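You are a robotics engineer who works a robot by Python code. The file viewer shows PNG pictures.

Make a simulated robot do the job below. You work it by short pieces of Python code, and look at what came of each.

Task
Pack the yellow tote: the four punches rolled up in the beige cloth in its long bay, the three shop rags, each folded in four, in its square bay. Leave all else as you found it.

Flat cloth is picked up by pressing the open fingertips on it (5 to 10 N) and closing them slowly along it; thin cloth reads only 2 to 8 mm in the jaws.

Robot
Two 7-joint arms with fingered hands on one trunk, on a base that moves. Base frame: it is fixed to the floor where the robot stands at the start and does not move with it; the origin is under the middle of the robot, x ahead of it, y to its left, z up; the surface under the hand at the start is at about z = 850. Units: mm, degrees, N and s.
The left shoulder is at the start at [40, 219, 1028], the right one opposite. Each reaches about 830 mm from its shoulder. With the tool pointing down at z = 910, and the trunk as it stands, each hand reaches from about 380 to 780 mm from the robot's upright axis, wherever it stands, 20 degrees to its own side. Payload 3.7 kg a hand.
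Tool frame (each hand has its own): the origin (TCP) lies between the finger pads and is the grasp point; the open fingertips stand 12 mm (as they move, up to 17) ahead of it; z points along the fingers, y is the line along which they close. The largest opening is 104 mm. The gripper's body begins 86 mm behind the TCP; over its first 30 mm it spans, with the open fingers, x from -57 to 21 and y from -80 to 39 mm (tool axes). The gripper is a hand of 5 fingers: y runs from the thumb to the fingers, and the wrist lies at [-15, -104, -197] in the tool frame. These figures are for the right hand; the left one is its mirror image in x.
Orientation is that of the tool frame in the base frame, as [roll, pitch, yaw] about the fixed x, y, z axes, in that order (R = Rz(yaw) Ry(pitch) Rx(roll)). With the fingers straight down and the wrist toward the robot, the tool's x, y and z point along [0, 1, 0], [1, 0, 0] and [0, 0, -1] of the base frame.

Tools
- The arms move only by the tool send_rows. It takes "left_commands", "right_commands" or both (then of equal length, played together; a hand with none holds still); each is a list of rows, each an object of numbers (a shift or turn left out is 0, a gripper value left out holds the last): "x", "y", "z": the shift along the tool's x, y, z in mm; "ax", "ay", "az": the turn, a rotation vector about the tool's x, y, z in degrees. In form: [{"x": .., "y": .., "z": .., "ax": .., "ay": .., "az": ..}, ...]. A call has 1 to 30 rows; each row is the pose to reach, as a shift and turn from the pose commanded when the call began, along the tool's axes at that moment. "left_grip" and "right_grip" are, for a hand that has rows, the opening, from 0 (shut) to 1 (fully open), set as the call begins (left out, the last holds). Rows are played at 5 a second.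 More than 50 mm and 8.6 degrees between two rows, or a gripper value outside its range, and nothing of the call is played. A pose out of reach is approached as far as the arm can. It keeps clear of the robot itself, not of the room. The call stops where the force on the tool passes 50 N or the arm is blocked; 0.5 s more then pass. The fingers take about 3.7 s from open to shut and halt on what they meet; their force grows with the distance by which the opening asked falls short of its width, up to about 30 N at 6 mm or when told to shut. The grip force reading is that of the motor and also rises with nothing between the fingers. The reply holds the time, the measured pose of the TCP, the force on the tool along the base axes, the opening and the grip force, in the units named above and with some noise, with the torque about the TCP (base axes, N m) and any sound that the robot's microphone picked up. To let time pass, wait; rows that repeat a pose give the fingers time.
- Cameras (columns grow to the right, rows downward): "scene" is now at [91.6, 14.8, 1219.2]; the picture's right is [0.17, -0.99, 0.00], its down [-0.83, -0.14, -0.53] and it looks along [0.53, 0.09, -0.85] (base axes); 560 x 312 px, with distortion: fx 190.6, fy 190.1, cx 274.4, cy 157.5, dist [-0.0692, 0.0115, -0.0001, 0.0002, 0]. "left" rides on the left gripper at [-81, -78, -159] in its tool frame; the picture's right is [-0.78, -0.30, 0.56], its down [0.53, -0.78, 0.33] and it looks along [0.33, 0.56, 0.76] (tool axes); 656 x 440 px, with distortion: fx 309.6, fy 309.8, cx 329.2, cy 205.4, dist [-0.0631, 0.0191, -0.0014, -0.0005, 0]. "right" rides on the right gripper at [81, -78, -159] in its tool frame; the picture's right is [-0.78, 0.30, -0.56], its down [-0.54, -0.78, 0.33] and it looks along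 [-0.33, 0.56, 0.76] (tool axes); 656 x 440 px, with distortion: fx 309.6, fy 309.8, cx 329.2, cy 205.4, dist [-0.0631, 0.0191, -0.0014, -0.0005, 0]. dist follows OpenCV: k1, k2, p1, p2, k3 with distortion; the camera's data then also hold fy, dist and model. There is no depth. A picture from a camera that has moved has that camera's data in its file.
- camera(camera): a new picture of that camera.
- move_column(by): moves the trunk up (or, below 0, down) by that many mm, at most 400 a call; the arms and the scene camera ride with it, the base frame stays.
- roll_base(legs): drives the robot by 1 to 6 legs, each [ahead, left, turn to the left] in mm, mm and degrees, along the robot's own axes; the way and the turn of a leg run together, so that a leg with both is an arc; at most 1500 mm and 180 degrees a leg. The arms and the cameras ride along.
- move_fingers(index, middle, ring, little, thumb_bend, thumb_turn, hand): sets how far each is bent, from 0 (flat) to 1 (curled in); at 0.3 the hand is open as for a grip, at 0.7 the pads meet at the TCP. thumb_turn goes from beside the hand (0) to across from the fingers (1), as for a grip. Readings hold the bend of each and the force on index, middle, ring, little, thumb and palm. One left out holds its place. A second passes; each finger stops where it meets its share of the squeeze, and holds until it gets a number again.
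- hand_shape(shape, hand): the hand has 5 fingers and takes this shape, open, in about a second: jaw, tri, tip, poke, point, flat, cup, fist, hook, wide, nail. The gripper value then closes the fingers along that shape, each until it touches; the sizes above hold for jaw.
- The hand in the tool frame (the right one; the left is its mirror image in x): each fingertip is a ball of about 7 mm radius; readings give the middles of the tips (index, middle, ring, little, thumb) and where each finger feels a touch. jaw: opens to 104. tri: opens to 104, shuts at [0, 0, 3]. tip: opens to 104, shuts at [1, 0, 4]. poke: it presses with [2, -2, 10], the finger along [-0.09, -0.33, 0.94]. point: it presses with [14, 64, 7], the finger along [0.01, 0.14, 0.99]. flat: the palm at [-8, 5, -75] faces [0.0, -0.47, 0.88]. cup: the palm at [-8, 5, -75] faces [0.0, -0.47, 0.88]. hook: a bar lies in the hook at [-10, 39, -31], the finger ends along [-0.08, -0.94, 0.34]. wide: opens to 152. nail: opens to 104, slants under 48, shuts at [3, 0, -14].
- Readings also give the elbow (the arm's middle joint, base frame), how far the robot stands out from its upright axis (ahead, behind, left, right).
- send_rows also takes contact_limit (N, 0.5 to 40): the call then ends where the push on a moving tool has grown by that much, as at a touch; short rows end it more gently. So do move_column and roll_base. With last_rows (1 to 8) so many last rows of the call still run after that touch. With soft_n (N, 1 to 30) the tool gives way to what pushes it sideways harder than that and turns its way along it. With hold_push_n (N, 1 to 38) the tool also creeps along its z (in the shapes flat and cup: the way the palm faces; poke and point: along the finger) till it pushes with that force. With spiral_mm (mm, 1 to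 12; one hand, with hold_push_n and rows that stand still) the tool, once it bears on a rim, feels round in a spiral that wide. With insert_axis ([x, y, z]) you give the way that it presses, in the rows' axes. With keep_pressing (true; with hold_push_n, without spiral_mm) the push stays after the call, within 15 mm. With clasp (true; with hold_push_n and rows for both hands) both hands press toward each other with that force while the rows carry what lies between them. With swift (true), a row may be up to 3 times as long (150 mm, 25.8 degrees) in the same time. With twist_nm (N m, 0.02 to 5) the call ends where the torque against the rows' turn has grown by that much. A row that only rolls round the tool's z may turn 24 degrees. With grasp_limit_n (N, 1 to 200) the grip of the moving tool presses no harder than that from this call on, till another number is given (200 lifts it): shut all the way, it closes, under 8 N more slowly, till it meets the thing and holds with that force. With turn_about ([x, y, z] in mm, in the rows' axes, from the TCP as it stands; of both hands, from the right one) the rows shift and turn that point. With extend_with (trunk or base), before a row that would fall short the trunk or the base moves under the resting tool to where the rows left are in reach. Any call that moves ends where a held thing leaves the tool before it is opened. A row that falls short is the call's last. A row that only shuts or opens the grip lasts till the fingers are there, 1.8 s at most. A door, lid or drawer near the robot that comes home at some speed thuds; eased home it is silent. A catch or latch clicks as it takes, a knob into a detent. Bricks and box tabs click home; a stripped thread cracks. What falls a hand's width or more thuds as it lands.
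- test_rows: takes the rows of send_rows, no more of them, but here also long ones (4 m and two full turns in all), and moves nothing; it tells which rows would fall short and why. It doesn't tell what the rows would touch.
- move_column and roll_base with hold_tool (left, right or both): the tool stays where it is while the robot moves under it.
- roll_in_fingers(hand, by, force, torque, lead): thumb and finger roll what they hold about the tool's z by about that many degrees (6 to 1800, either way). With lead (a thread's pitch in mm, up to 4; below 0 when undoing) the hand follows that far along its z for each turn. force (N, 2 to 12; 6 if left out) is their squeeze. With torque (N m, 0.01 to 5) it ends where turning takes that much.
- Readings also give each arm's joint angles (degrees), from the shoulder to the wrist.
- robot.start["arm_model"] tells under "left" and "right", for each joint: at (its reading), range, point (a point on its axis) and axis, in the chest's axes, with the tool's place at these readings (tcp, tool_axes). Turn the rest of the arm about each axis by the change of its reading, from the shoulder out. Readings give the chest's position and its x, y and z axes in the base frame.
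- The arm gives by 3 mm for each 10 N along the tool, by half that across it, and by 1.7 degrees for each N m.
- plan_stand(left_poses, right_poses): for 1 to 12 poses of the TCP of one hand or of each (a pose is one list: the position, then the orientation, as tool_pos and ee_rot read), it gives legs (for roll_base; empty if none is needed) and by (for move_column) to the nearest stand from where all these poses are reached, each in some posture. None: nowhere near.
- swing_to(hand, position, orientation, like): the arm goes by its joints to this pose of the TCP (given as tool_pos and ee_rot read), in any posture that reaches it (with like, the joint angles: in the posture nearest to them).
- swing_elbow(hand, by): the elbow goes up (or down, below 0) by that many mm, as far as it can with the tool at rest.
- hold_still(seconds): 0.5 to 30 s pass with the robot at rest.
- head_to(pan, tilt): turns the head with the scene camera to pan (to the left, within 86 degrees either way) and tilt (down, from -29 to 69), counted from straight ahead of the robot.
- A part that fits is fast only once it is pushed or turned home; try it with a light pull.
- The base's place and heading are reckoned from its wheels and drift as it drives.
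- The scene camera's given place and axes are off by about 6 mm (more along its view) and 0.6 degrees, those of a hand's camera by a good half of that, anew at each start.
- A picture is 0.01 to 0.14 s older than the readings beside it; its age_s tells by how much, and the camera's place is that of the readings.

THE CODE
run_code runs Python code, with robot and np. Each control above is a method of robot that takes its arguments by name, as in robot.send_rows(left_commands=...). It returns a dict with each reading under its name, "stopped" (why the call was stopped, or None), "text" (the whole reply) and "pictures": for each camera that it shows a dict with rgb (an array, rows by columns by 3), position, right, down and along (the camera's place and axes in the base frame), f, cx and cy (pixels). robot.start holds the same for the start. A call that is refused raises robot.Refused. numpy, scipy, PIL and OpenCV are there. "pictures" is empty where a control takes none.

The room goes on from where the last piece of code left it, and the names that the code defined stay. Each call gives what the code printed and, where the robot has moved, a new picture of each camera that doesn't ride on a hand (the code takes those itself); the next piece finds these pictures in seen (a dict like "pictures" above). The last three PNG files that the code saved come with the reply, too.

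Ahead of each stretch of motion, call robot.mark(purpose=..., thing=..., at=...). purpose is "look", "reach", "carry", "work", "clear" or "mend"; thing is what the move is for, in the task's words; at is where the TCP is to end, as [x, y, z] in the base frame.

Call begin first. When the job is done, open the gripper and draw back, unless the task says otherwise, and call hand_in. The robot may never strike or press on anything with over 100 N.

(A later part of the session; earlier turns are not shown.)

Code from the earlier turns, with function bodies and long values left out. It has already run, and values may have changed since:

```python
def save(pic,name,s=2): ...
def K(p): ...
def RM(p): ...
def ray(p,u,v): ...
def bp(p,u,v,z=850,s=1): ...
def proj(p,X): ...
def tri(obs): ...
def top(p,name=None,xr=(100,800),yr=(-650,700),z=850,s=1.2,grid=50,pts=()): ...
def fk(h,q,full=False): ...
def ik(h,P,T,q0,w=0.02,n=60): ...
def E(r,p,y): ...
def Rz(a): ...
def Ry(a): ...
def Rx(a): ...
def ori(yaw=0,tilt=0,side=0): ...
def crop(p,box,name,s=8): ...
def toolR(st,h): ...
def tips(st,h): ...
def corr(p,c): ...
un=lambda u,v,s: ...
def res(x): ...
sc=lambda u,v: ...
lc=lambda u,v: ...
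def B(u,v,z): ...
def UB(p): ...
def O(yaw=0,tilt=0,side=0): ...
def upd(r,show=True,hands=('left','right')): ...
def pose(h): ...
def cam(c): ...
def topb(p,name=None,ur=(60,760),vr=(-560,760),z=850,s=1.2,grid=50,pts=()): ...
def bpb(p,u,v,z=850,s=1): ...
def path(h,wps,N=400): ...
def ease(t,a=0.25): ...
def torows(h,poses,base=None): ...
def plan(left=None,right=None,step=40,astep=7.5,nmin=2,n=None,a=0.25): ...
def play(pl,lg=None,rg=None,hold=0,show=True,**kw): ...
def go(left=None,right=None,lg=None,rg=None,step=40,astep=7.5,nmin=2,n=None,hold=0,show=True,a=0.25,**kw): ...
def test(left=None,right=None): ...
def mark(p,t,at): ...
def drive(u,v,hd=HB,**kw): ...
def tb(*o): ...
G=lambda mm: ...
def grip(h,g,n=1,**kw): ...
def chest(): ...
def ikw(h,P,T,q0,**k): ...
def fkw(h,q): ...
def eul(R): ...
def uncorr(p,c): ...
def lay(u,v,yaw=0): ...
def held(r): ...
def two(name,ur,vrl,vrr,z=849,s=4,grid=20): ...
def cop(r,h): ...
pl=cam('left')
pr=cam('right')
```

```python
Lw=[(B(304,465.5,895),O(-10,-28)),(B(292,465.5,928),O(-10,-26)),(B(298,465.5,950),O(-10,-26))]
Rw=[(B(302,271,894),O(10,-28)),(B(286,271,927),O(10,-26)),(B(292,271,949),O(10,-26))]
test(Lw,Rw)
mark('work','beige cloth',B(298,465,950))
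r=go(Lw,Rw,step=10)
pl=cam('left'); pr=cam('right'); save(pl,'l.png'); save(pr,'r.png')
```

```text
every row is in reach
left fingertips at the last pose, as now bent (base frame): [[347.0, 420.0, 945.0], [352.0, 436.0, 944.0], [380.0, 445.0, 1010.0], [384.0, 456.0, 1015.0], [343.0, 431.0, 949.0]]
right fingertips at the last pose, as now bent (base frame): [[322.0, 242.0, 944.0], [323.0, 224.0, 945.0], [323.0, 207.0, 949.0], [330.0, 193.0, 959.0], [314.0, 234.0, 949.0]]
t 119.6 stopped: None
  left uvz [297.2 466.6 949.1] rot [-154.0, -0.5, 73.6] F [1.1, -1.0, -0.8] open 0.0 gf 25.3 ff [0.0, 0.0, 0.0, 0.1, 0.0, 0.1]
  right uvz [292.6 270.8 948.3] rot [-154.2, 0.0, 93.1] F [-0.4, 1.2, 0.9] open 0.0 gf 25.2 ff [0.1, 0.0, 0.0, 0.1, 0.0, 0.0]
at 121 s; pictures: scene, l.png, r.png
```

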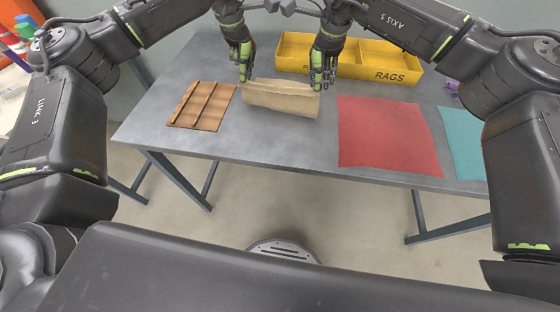

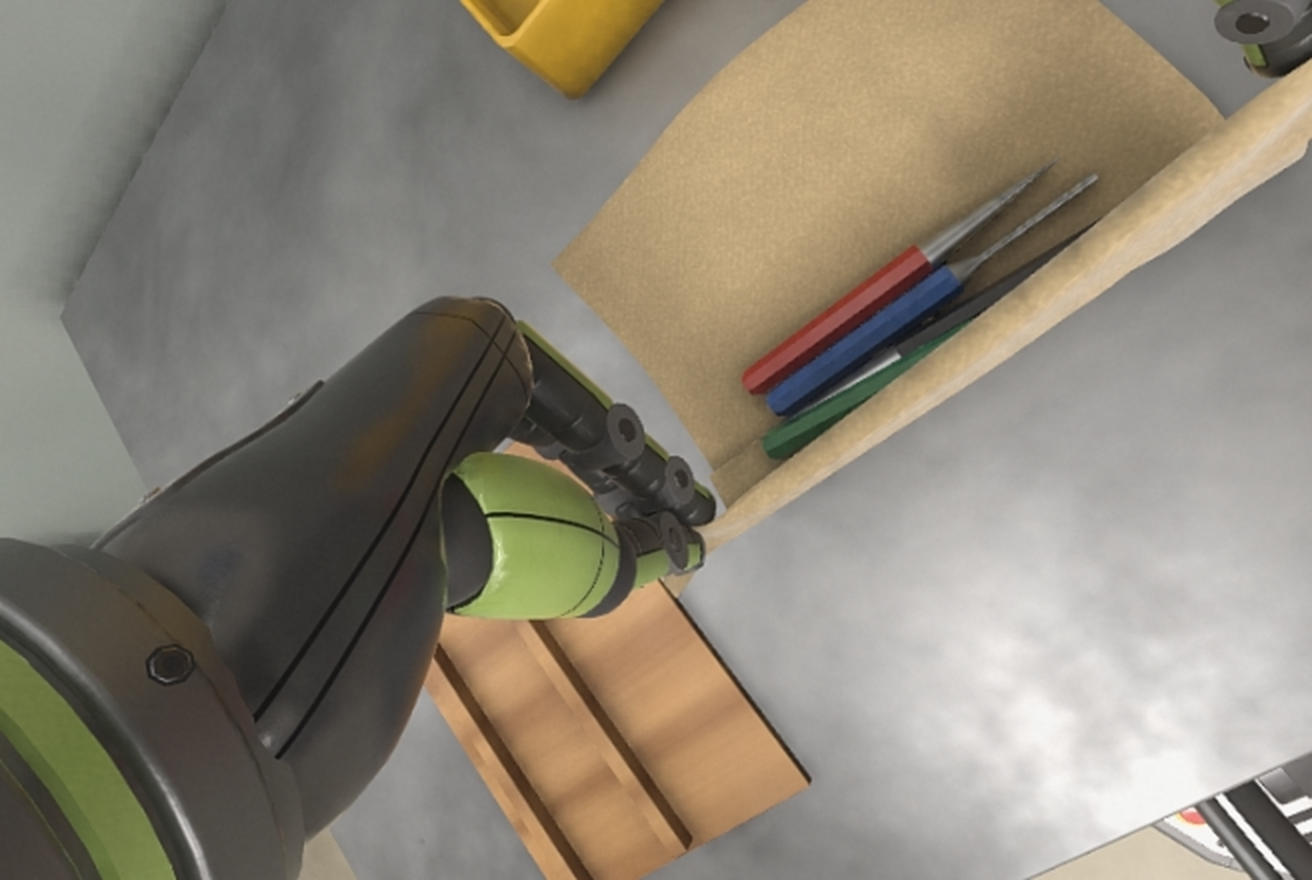

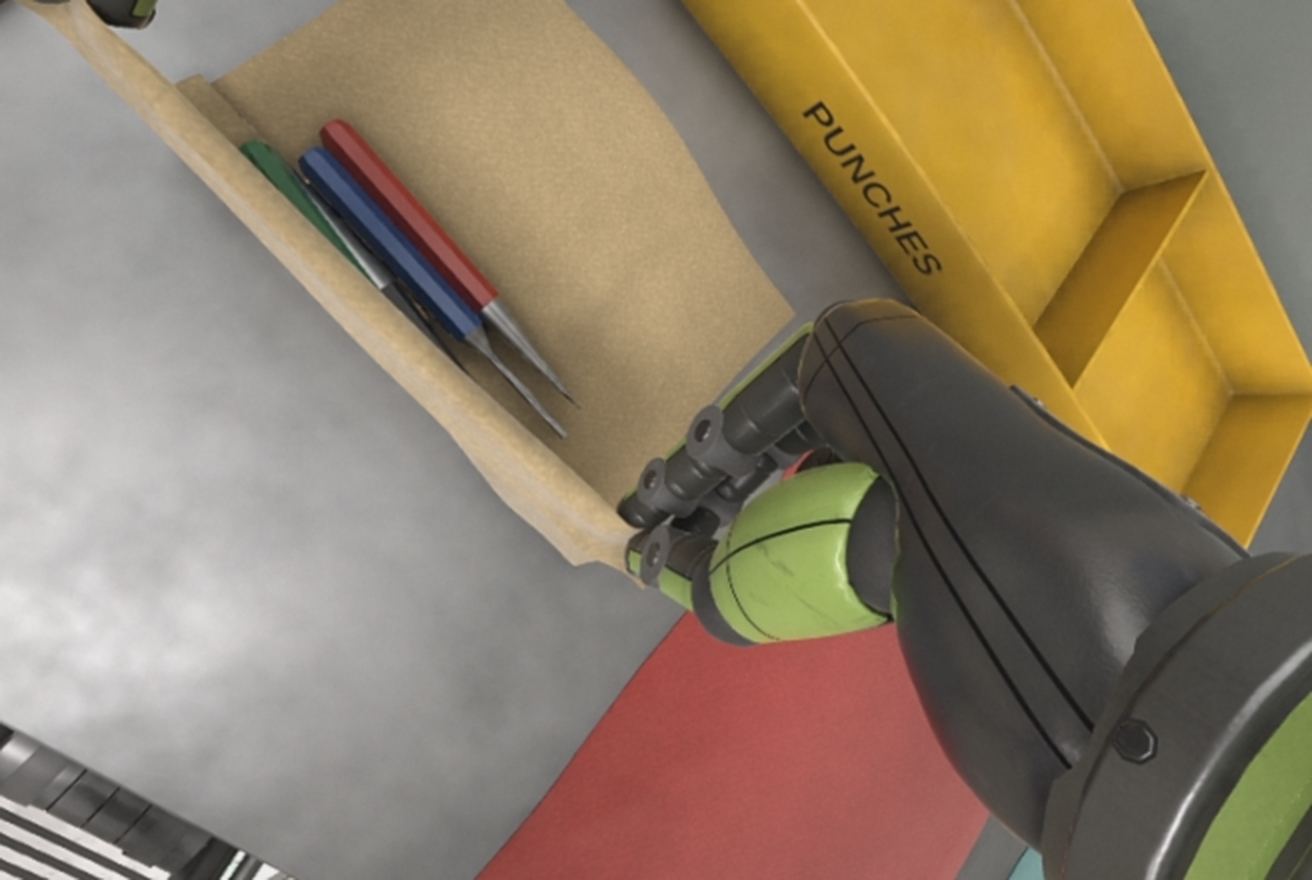

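```python
for nm,a,b in [('red butt',(748,384),(331,128)),('red neck',(926,255),(488,303)),('red tip',(1055,163),(579,407)),('blue butt',(774,406),(309,156)),('blue tip',(1096,177),(564,435)),('green butt',(770,448),(249,148)),('dark neck',(893,352),(387,285))]:
    print(nm,tb((pl,*a,2),(pr,*b,2)))
print('FL',bpb(pl,553,263,849,2),'FR',bpb(pr,794,315,849,2))
crop(pl,(340,70,600,260),'a.png',5); crop(pr,(70,20,330,300),'b.png',4)
```

```text
red butt (array([319.1, 426. , 904.4]), [0.5, 0.5])
red neck (array([310. , 354.4, 913.5]), [1.4, 1.4])
red tip (array([306. , 306.4, 901.4]), [2.9, 2.9])
blue butt (array([307.5, 424.6, 903.3]), [0.0, 0.0])
blue tip (array([293.8, 305.7, 911.2]), [2.8, 2.8])
green butt (array([296.3, 434.5, 909.7]), [0.5, 0.5])
dark neck (array([294.4, 382.2, 894.3]), [0.5, 0.5])
FL [443.9 468.6 849. ] FR [429.6 241.4 849. ]
at 121 s; pictures: a.png, b.png
```

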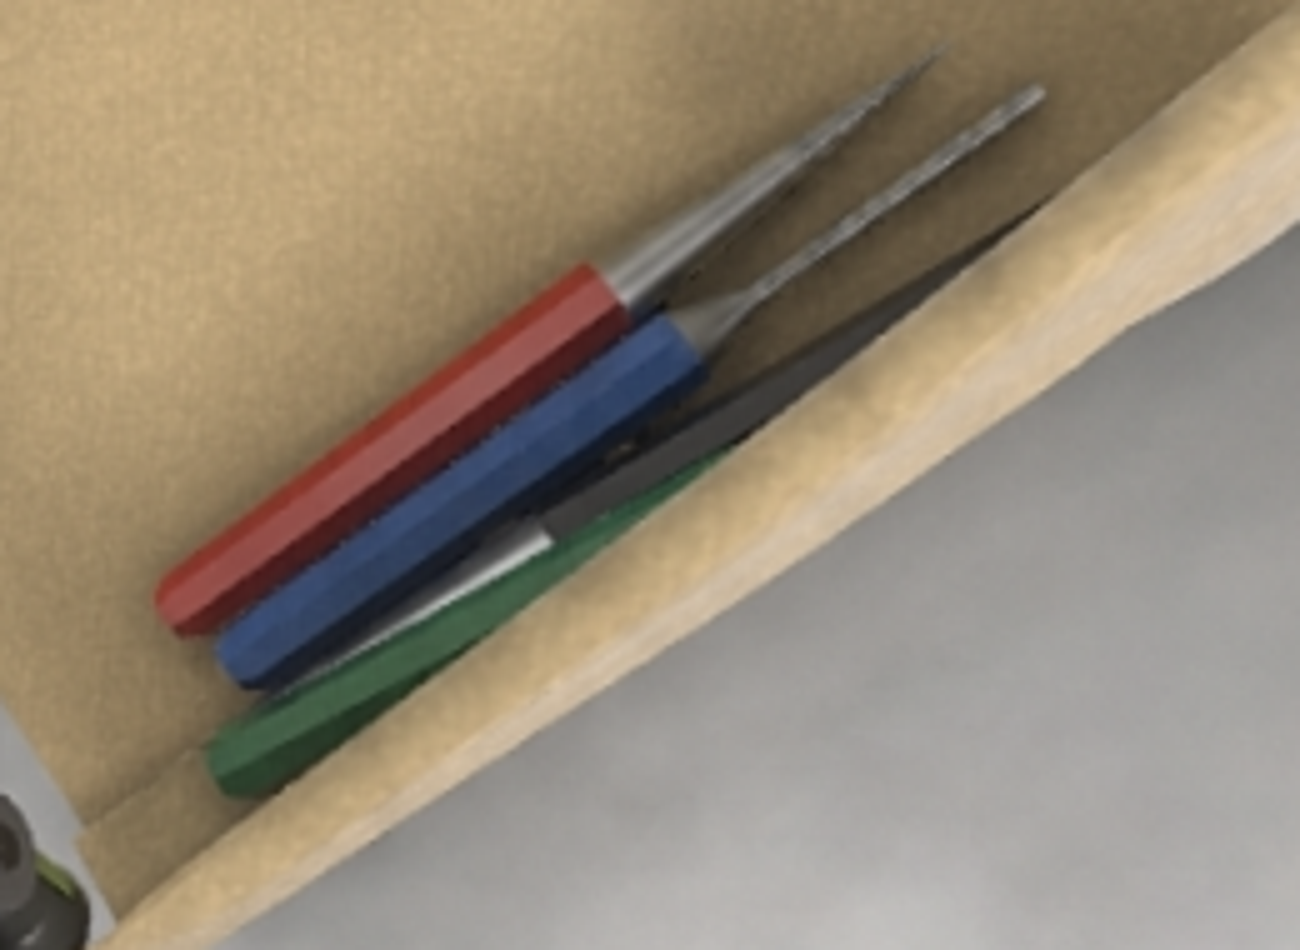

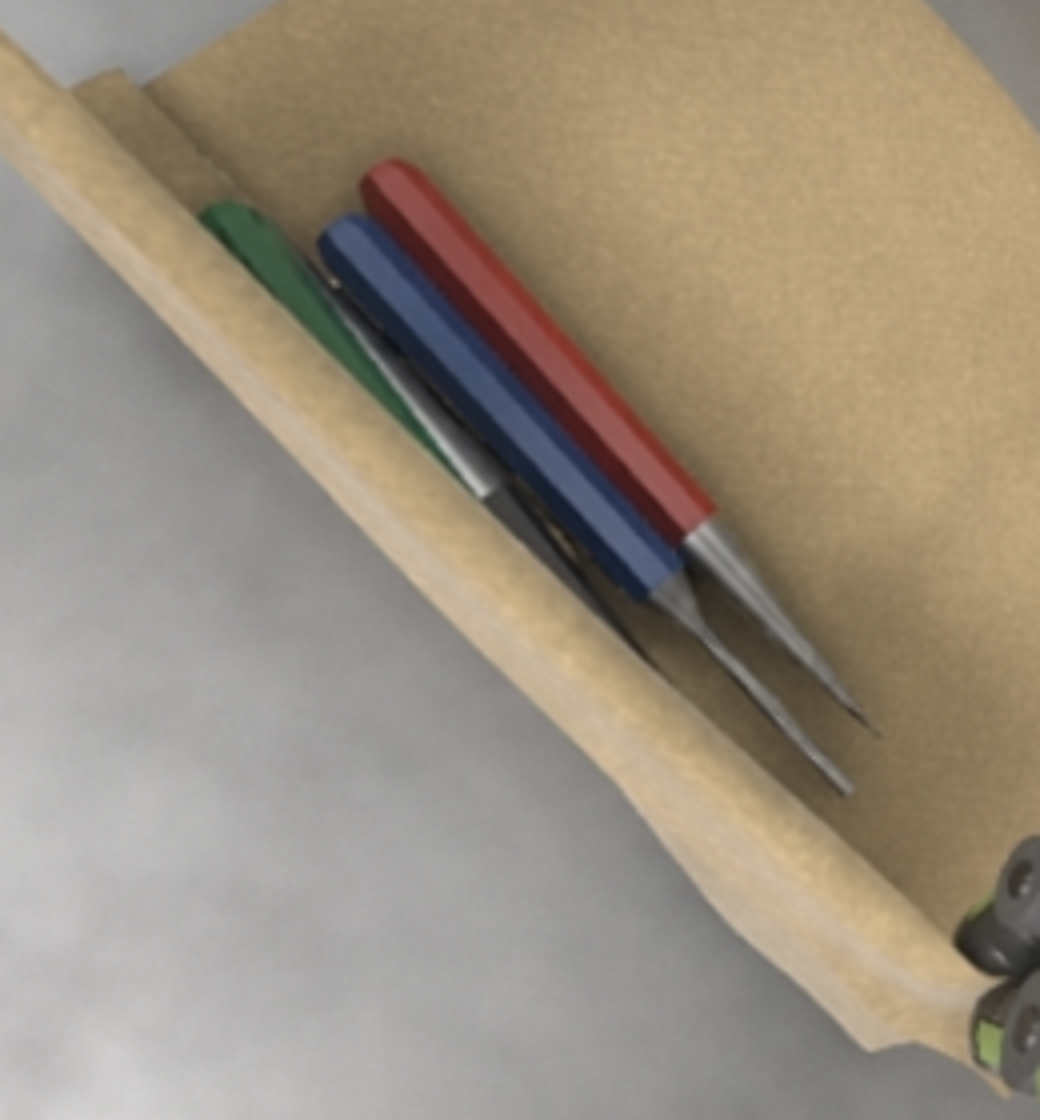

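```python
for nm,a,b in [('red butt',(748,384),(331,128)),('red neck',(926,255),(488,303)),('red tip',(1055,163),(579,407)),('blue butt',(774,406),(309,156)),('blue tip',(1096,177),(564,435)),('green butt',(770,448),(249,148)),('dark neck',(893,352),(387,285))]:
    print(nm,bpb(pl,*a,856,2),bpb(pr,*b,856,2))
crop(cam('scene'),(225,60,335,135),'c.png',10)
topb(pr,'b.png',ur=(220,460),vr=(220,500),z=854,s=4,grid=20)
```

```text
red butt [327.6 435.  856. ] [328.1 442.3 856. ]
red neck [315.5 346.6 856. ] [321.1 354.3 856. ]
red tip [307.4 292.1 856. ] [315.5 295.5 856. ]
blue butt [312.6 433.  856. ] [314.2 440.  856. ]
blue tip [293.4 286.8 856. ] [301.8 292.1 856. ]
green butt [300.2 446.8 856. ] [300.8 455.2 856. ]
dark neck [295.7 381.8 856. ] [298.1 386.9 856. ]
at 124 s; pictures: c.png, b.png
```

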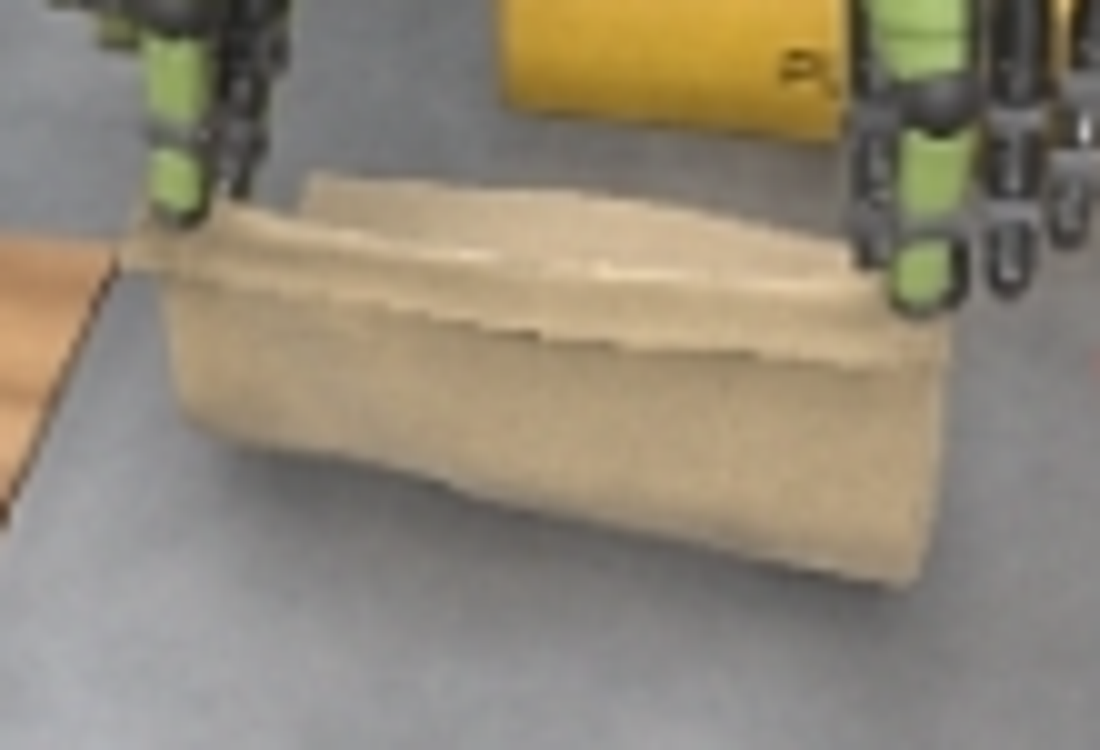

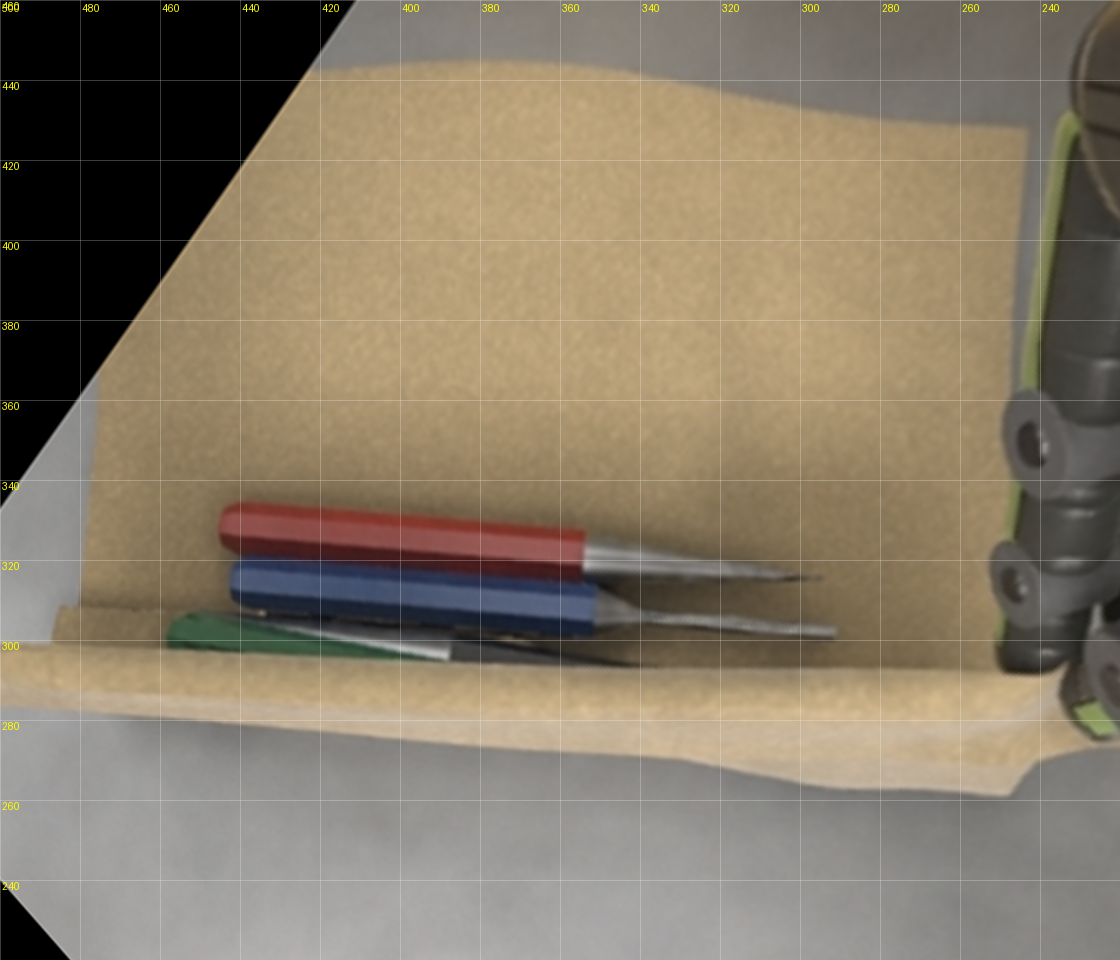

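```python
Lw=[(B(322,465.5,974),O(-10,-20))]
Rw=[(B(320,271,979),O(10,-20))]
mark('work','beige cloth',B(322,465,974))
r=go(Lw,Rw,step=8)
pl=cam('left'); pr=cam('right'); save(pl,'l.png'); topb(pr,'b.png',ur=(220,480),vr=(220,500),z=854,s=4,grid=20)
```

```text
t 126.7 stopped: None
  left uvz [322.8 465.4 974.3] rot [-159.7, 0.3, 73.2] F [0.8, -0.6, -0.6] open 0.0 gf 25.4 ff [0.0, 0.1, 0.1, 0.1, 0.0, 0.0]
  right uvz [319.6 270.9 979.5] rot [-159.8, -0.2, 93.4] F [-0.3, 1.1, 0.4] open 0.0 gf 24.8 ff [0.1, 0.1, 0.0, 0.1, 0.0, 0.0]
at 128 s; pictures: scene, l.png, b.png
```

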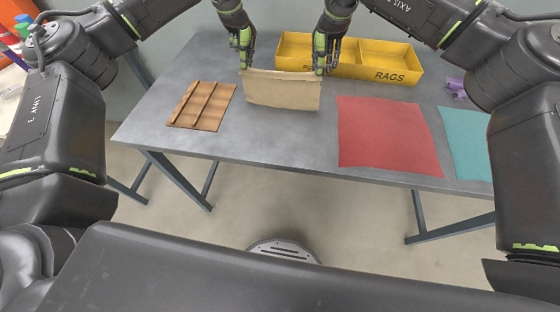

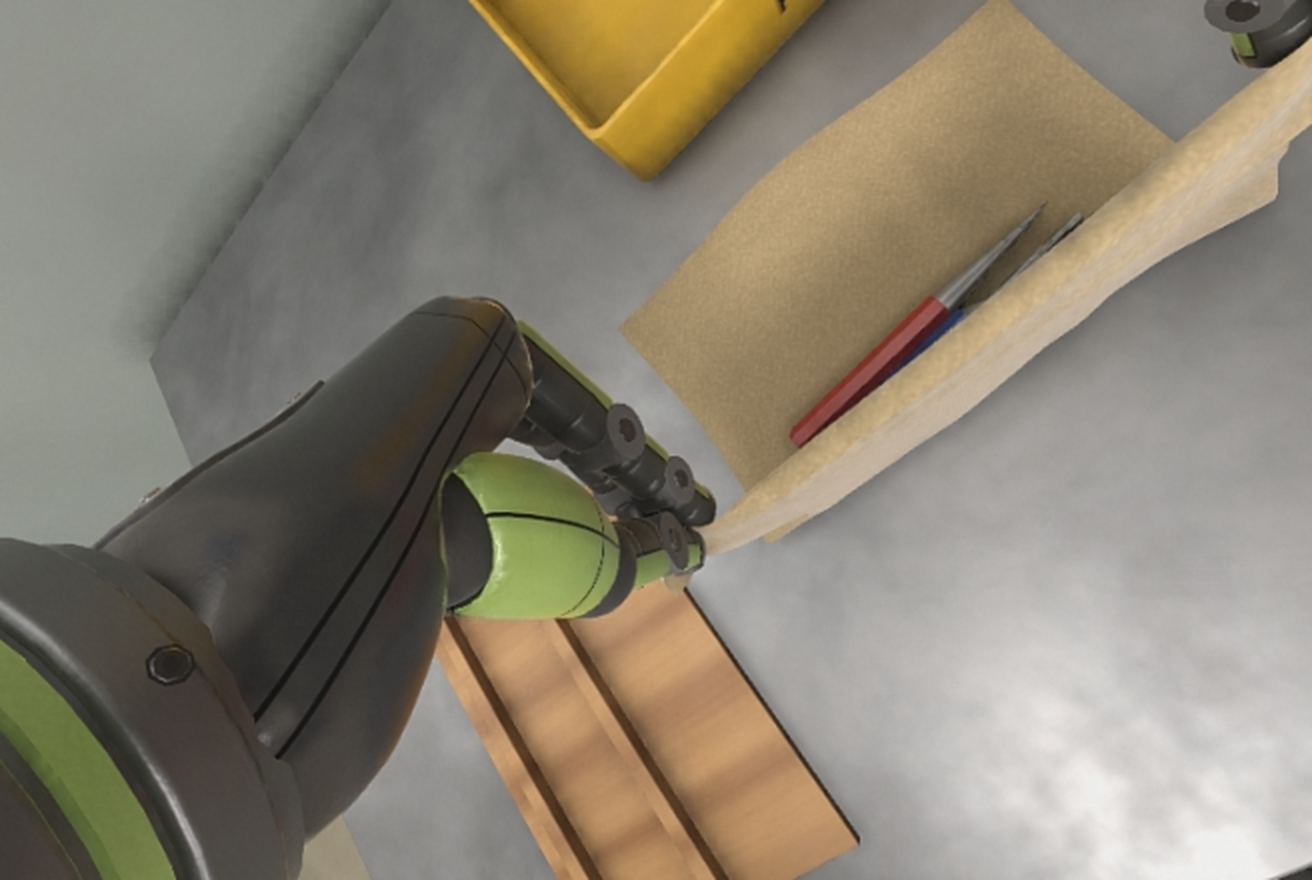

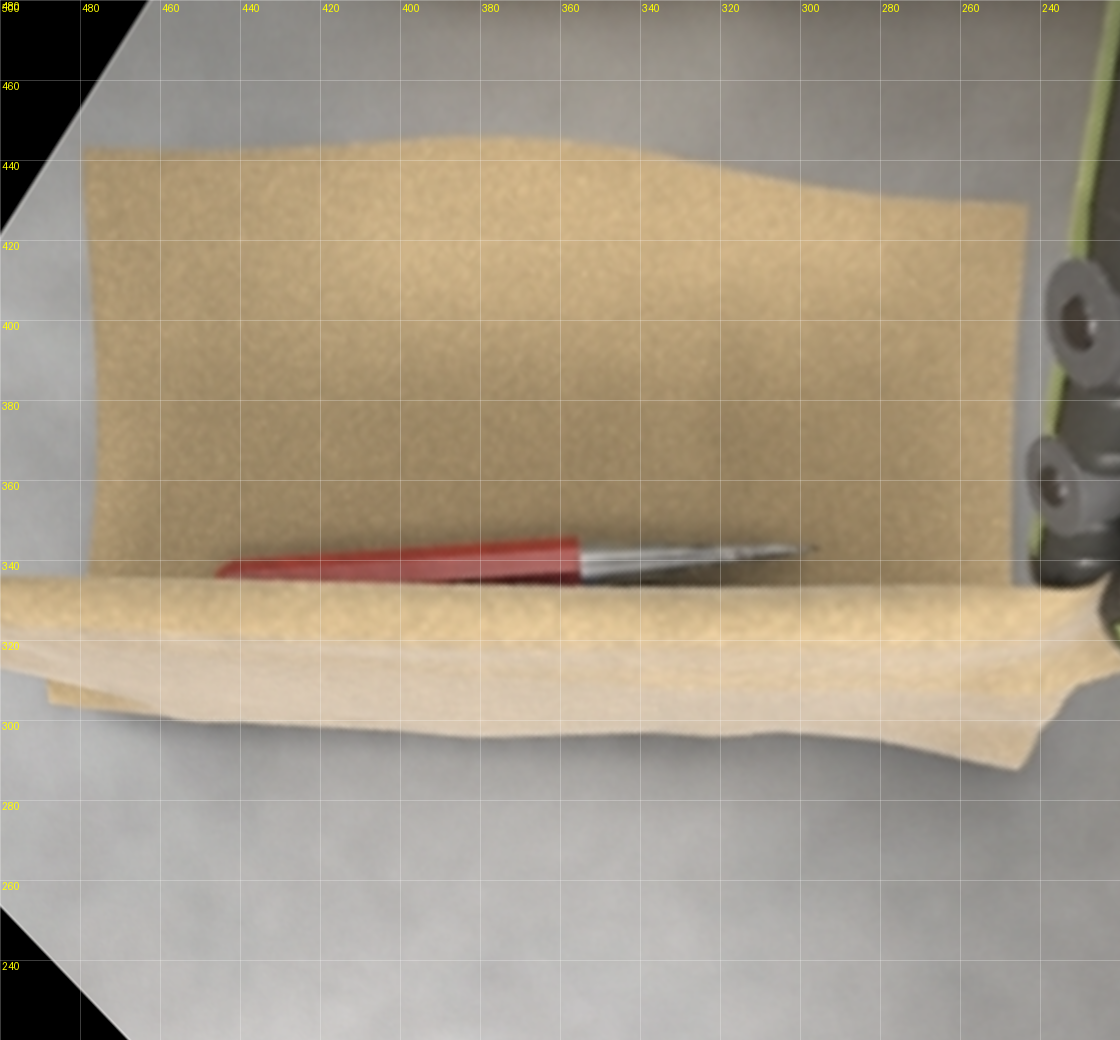

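```python
r=go([(B(338,465.5,994),O(-10,-18))],[(B(332,271,992),O(10,-18))],step=8)
pl=cam('left'); pr=cam('right'); save(pl,'l.png'); topb(pr,'b.png',ur=(220,480),vr=(220,500),z=854,s=4,grid=20)
```

```text
t 130.2 stopped: None
  left uvz [337.6 465.4 994. ] rot [-161.9, -0.1, 73.3] F [0.5, -1.0, -1.0] open 0.0 gf 24.7 ff [0.0, 0.0, 0.0, 0.0, 0.0, 0.0]
  right uvz [332.3 270.8 991.7] rot [-162.1, -0.1, 93.5] F [-0.1, 0.9, 0.7] open 0.0 gf 25.1 ff [0.1, 0.1, 0.1, 0.1, 0.0, 0.1]
at 130 s; pictures: scene, l.png, b.png
```

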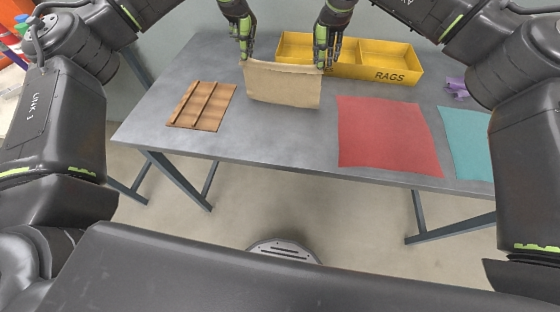

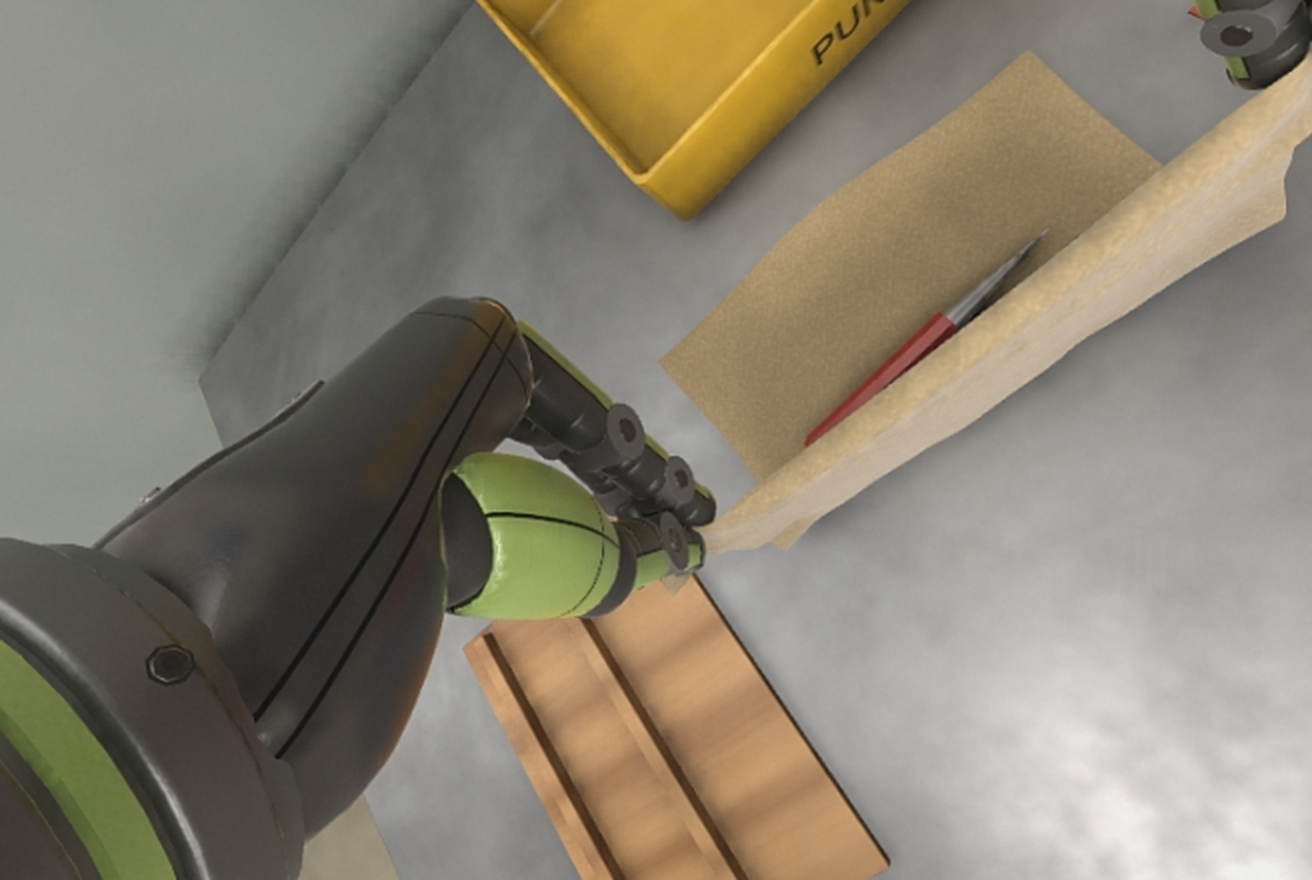

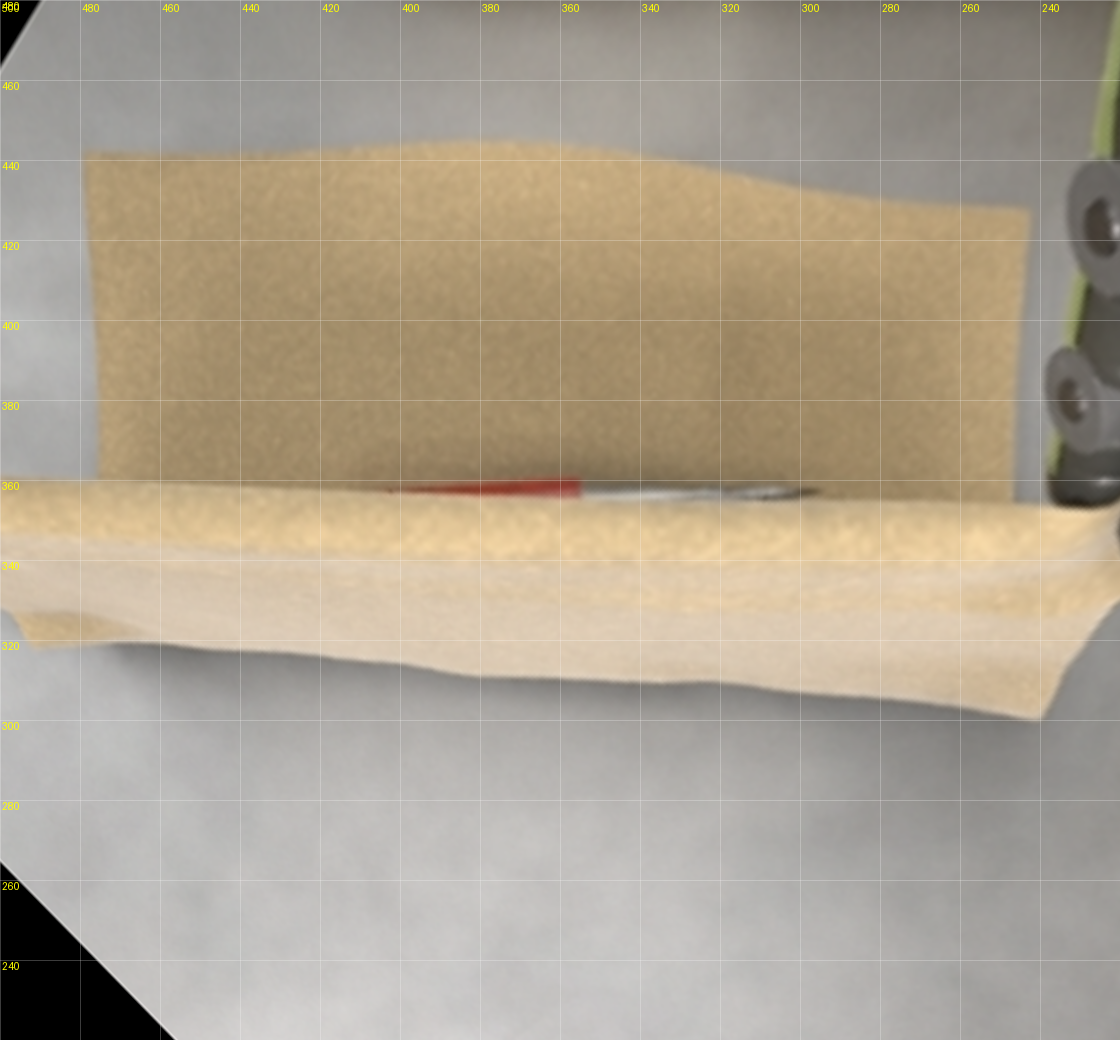

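```python
mark('work','beige cloth',B(160,466,865))
Lw=[(B(288,465.5,985),O(-10,-14)),(B(228,465.5,950),O(-10,-8)),(B(190,465.5,900),O(-10,-3)),(B(160,465.5,866),O(-10,0))]
Rw=[(B(282,271,984),O(10,-14)),(B(222,271,949),O(10,-8)),(B(186,271,899),O(10,-3)),(B(160,271,865),O(10,0))]
r=go(Lw,Rw,step=22)
mark('clear','beige cloth',B(250,466,915))
r=grip(('left','right'),G(22))
r=go([(B(163,466,885),O(-10,0)),(B(250,464,915),O(-10,0))],[(B(163,270,885),O(10,0)),(B(250,268,915),O(10,0))],step=25)
pl=cam('left'); pr=cam('right'); save(pl,'l.png'); save(pr,'r.png'); crop(cam('scene'),(215,70,335,165),'c.png',9)
```

```text
t 133.8 stopped: None
  left uvz [160.4 465.8 865.5] rot [-180.0, 0.1, 73.4] F [0.5, -0.9, 1.0] open 0.0 gf 24.8 ff [0.0, 0.0, 0.1, 0.0, 0.0, 0.0]
  right uvz [160.  270.9 865. ] rot [-179.6, 0.5, 93.2] F [0.4, 0.3, 0.3] open 0.0 gf 25.3 ff [0.0, 0.1, 0.1, 0.0, 0.0, 0.0]
t 135.0 stopped: None
  left uvz [160.4 465.4 865.3] rot [179.6, 0.1, 73.4] F [0.1, -0.1, 0.1] open 23.0 gf 0.1 ff [0.0, 0.1, 0.0, 0.1, 0.0, 0.0]
  right uvz [160.  270.5 864.9] rot [180.0, 0.5, 93.2] F [0.0, -0.3, 0.2] open 23.8 gf 0.1 ff [0.0, 0.0, 0.1, 0.0, 0.0, 0.0]
t 137.1 stopped: None
  left uvz [249.7 463.2 914.5] rot [180.0, 0.0, 73.0] F [-0.3, 0.0, 0.1] open 22.7 gf 0.0 ff [0.1, 0.1, 0.1, 0.1, 0.0, 0.0]
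  right uvz [250.  268.  915.3] rot [-179.9, 0.0, 93.2] F [-0.4, -0.5, -0.1] open 23.5 gf 0.0 ff [0.0, 0.1, 0.1, 0.0, 0.1, 0.0]
at 137 s; pictures: scene, l.png, r.png, c.png
```

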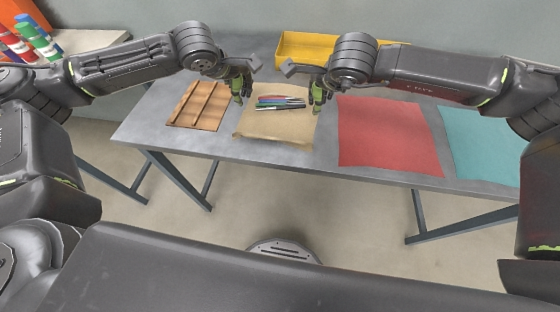

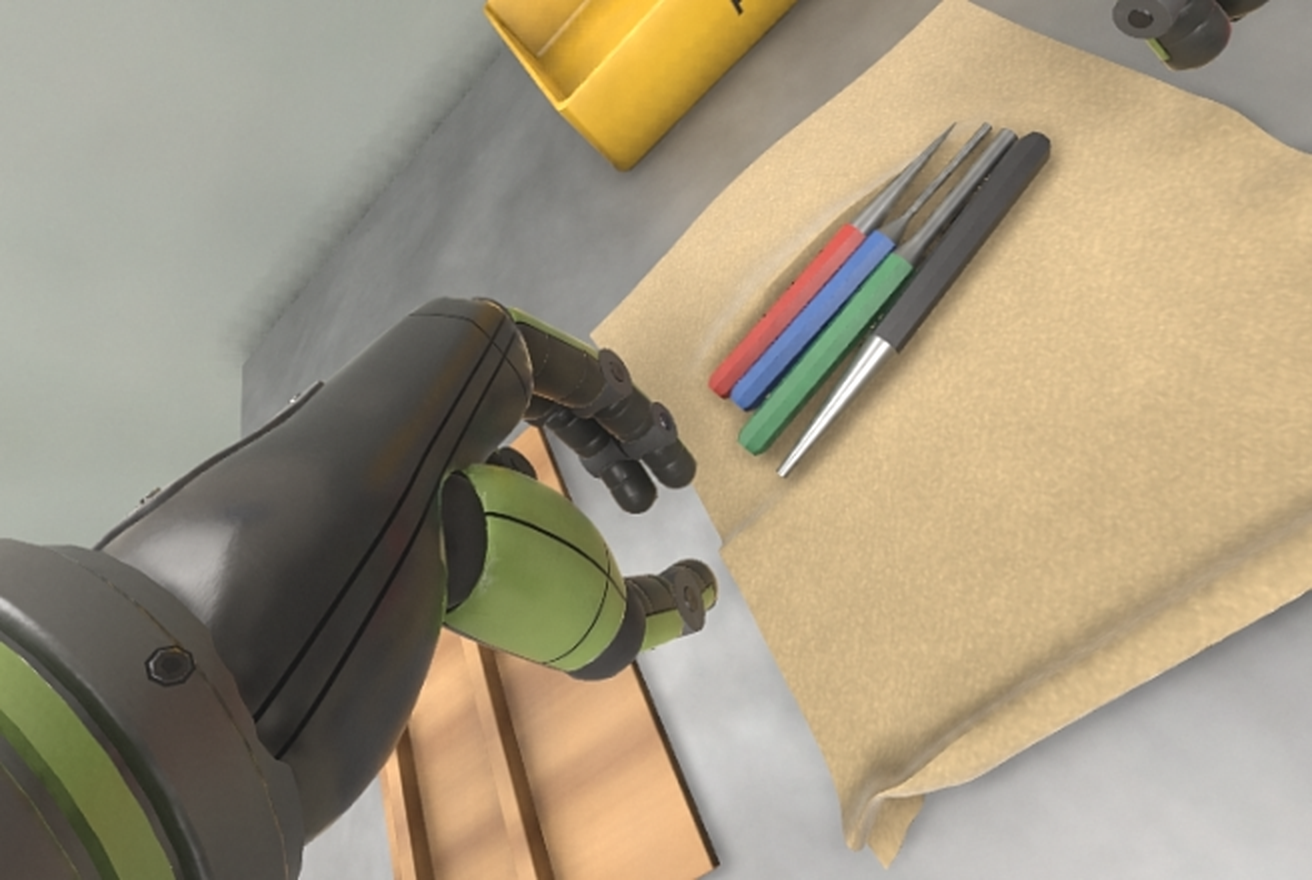

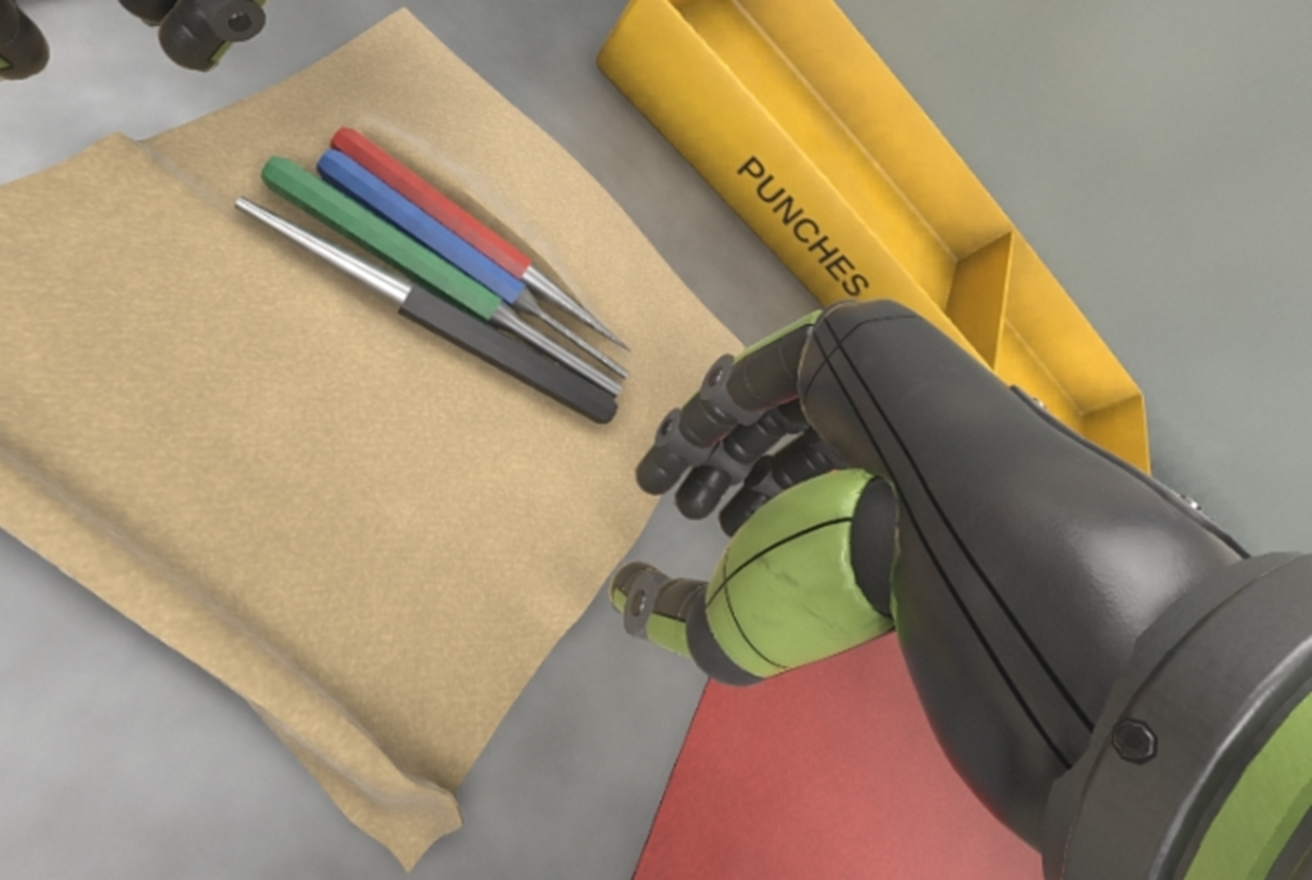

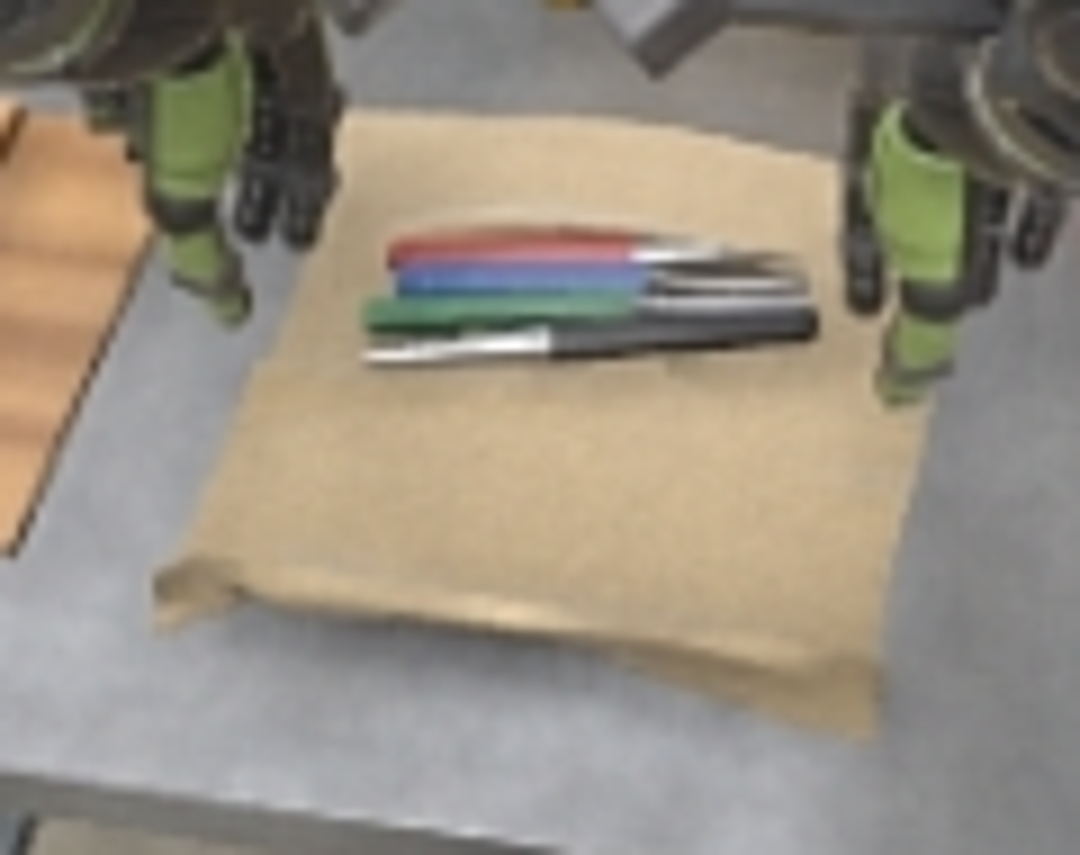

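```python
topb(pl,'a.png',ur=(100,460),vr=(220,520),z=853,s=3,grid=20); topb(pr,'b.png',ur=(100,460),vr=(220,520),z=853,s=3,grid=20)
```

```text
at 137 s; pictures: a.png, b.png
```

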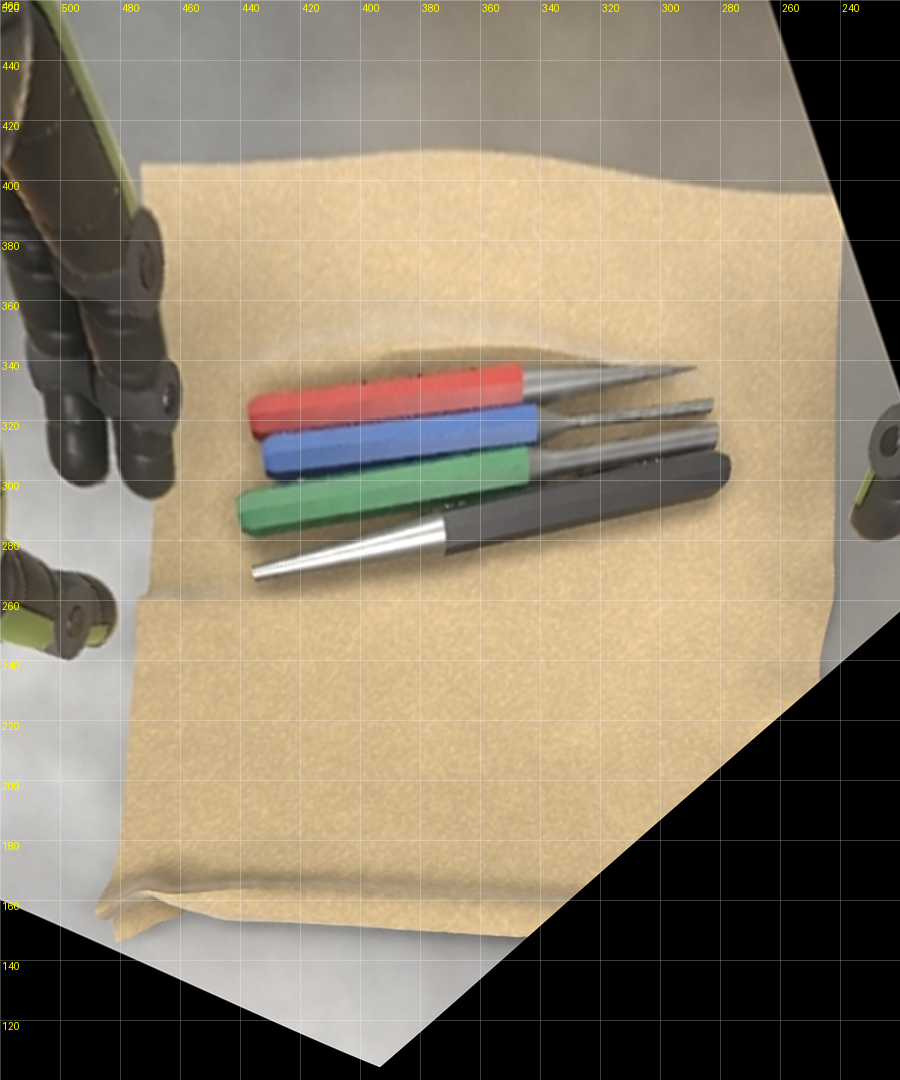

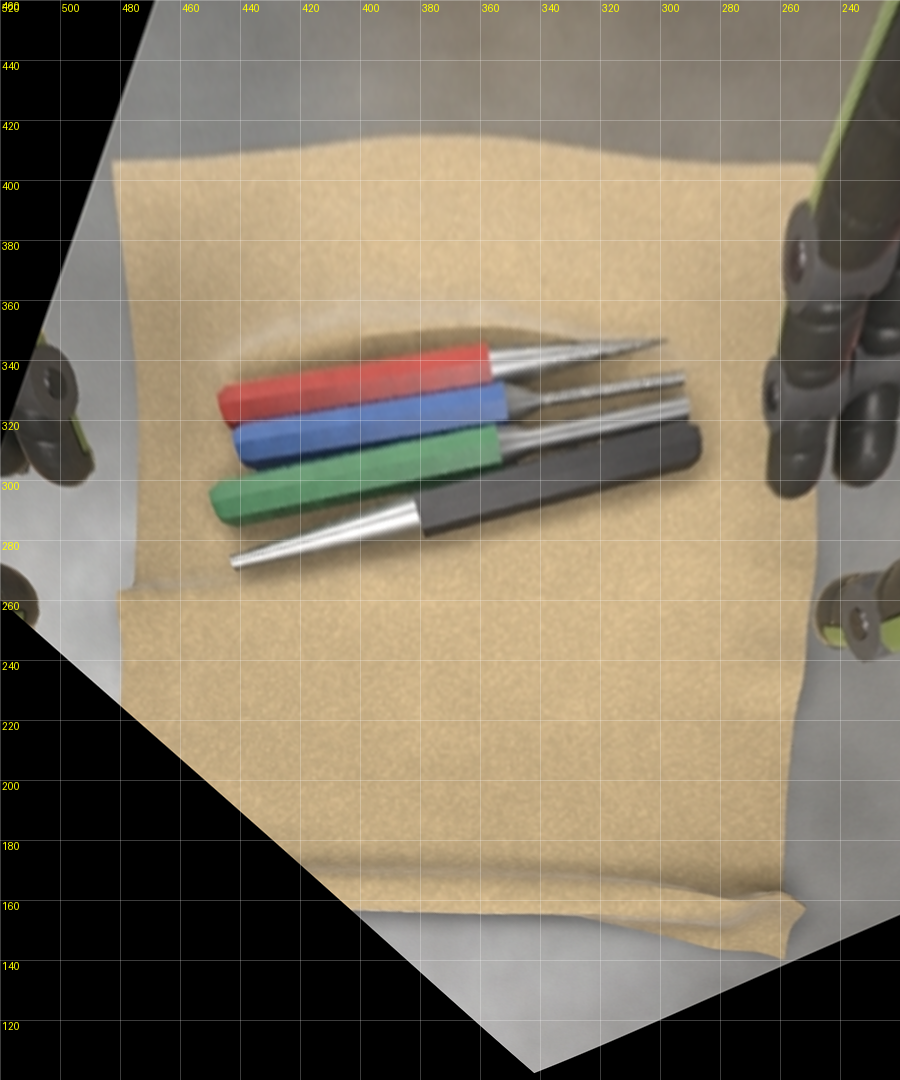

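```python
mark('reach','beige cloth',B(385,455,860))
r=go([(B(350,457,905),O(-10,-1)),(B(385,455,874),O(-10,-1))],[(B(350,267,905),O(10,-1)),(B(385,267,874),O(10,-1))],lg=G(20),rg=G(20),step=28)
pl,pr=two('a.png',(300,440),(380,520),(220,360),s=5)
```

```text
t 139.1 stopped: None
  left uvz [385.  456.  874.2] rot [-179.0, 0.0, 73.1] F [0.0, 0.2, -0.1] open 16.5 gf 0.0 ff [0.0, 0.1, 0.1, 0.1, 0.0, 0.1]
  right uvz [385.2 267.  873.7] rot [-179.0, -0.3, 93.2] F [-0.2, -0.2, 0.3] open 18.5 gf 0.0 ff [0.0, 0.1, 0.0, 0.0, 0.0, 0.0]
at 139 s; pictures: scene, a.png
```

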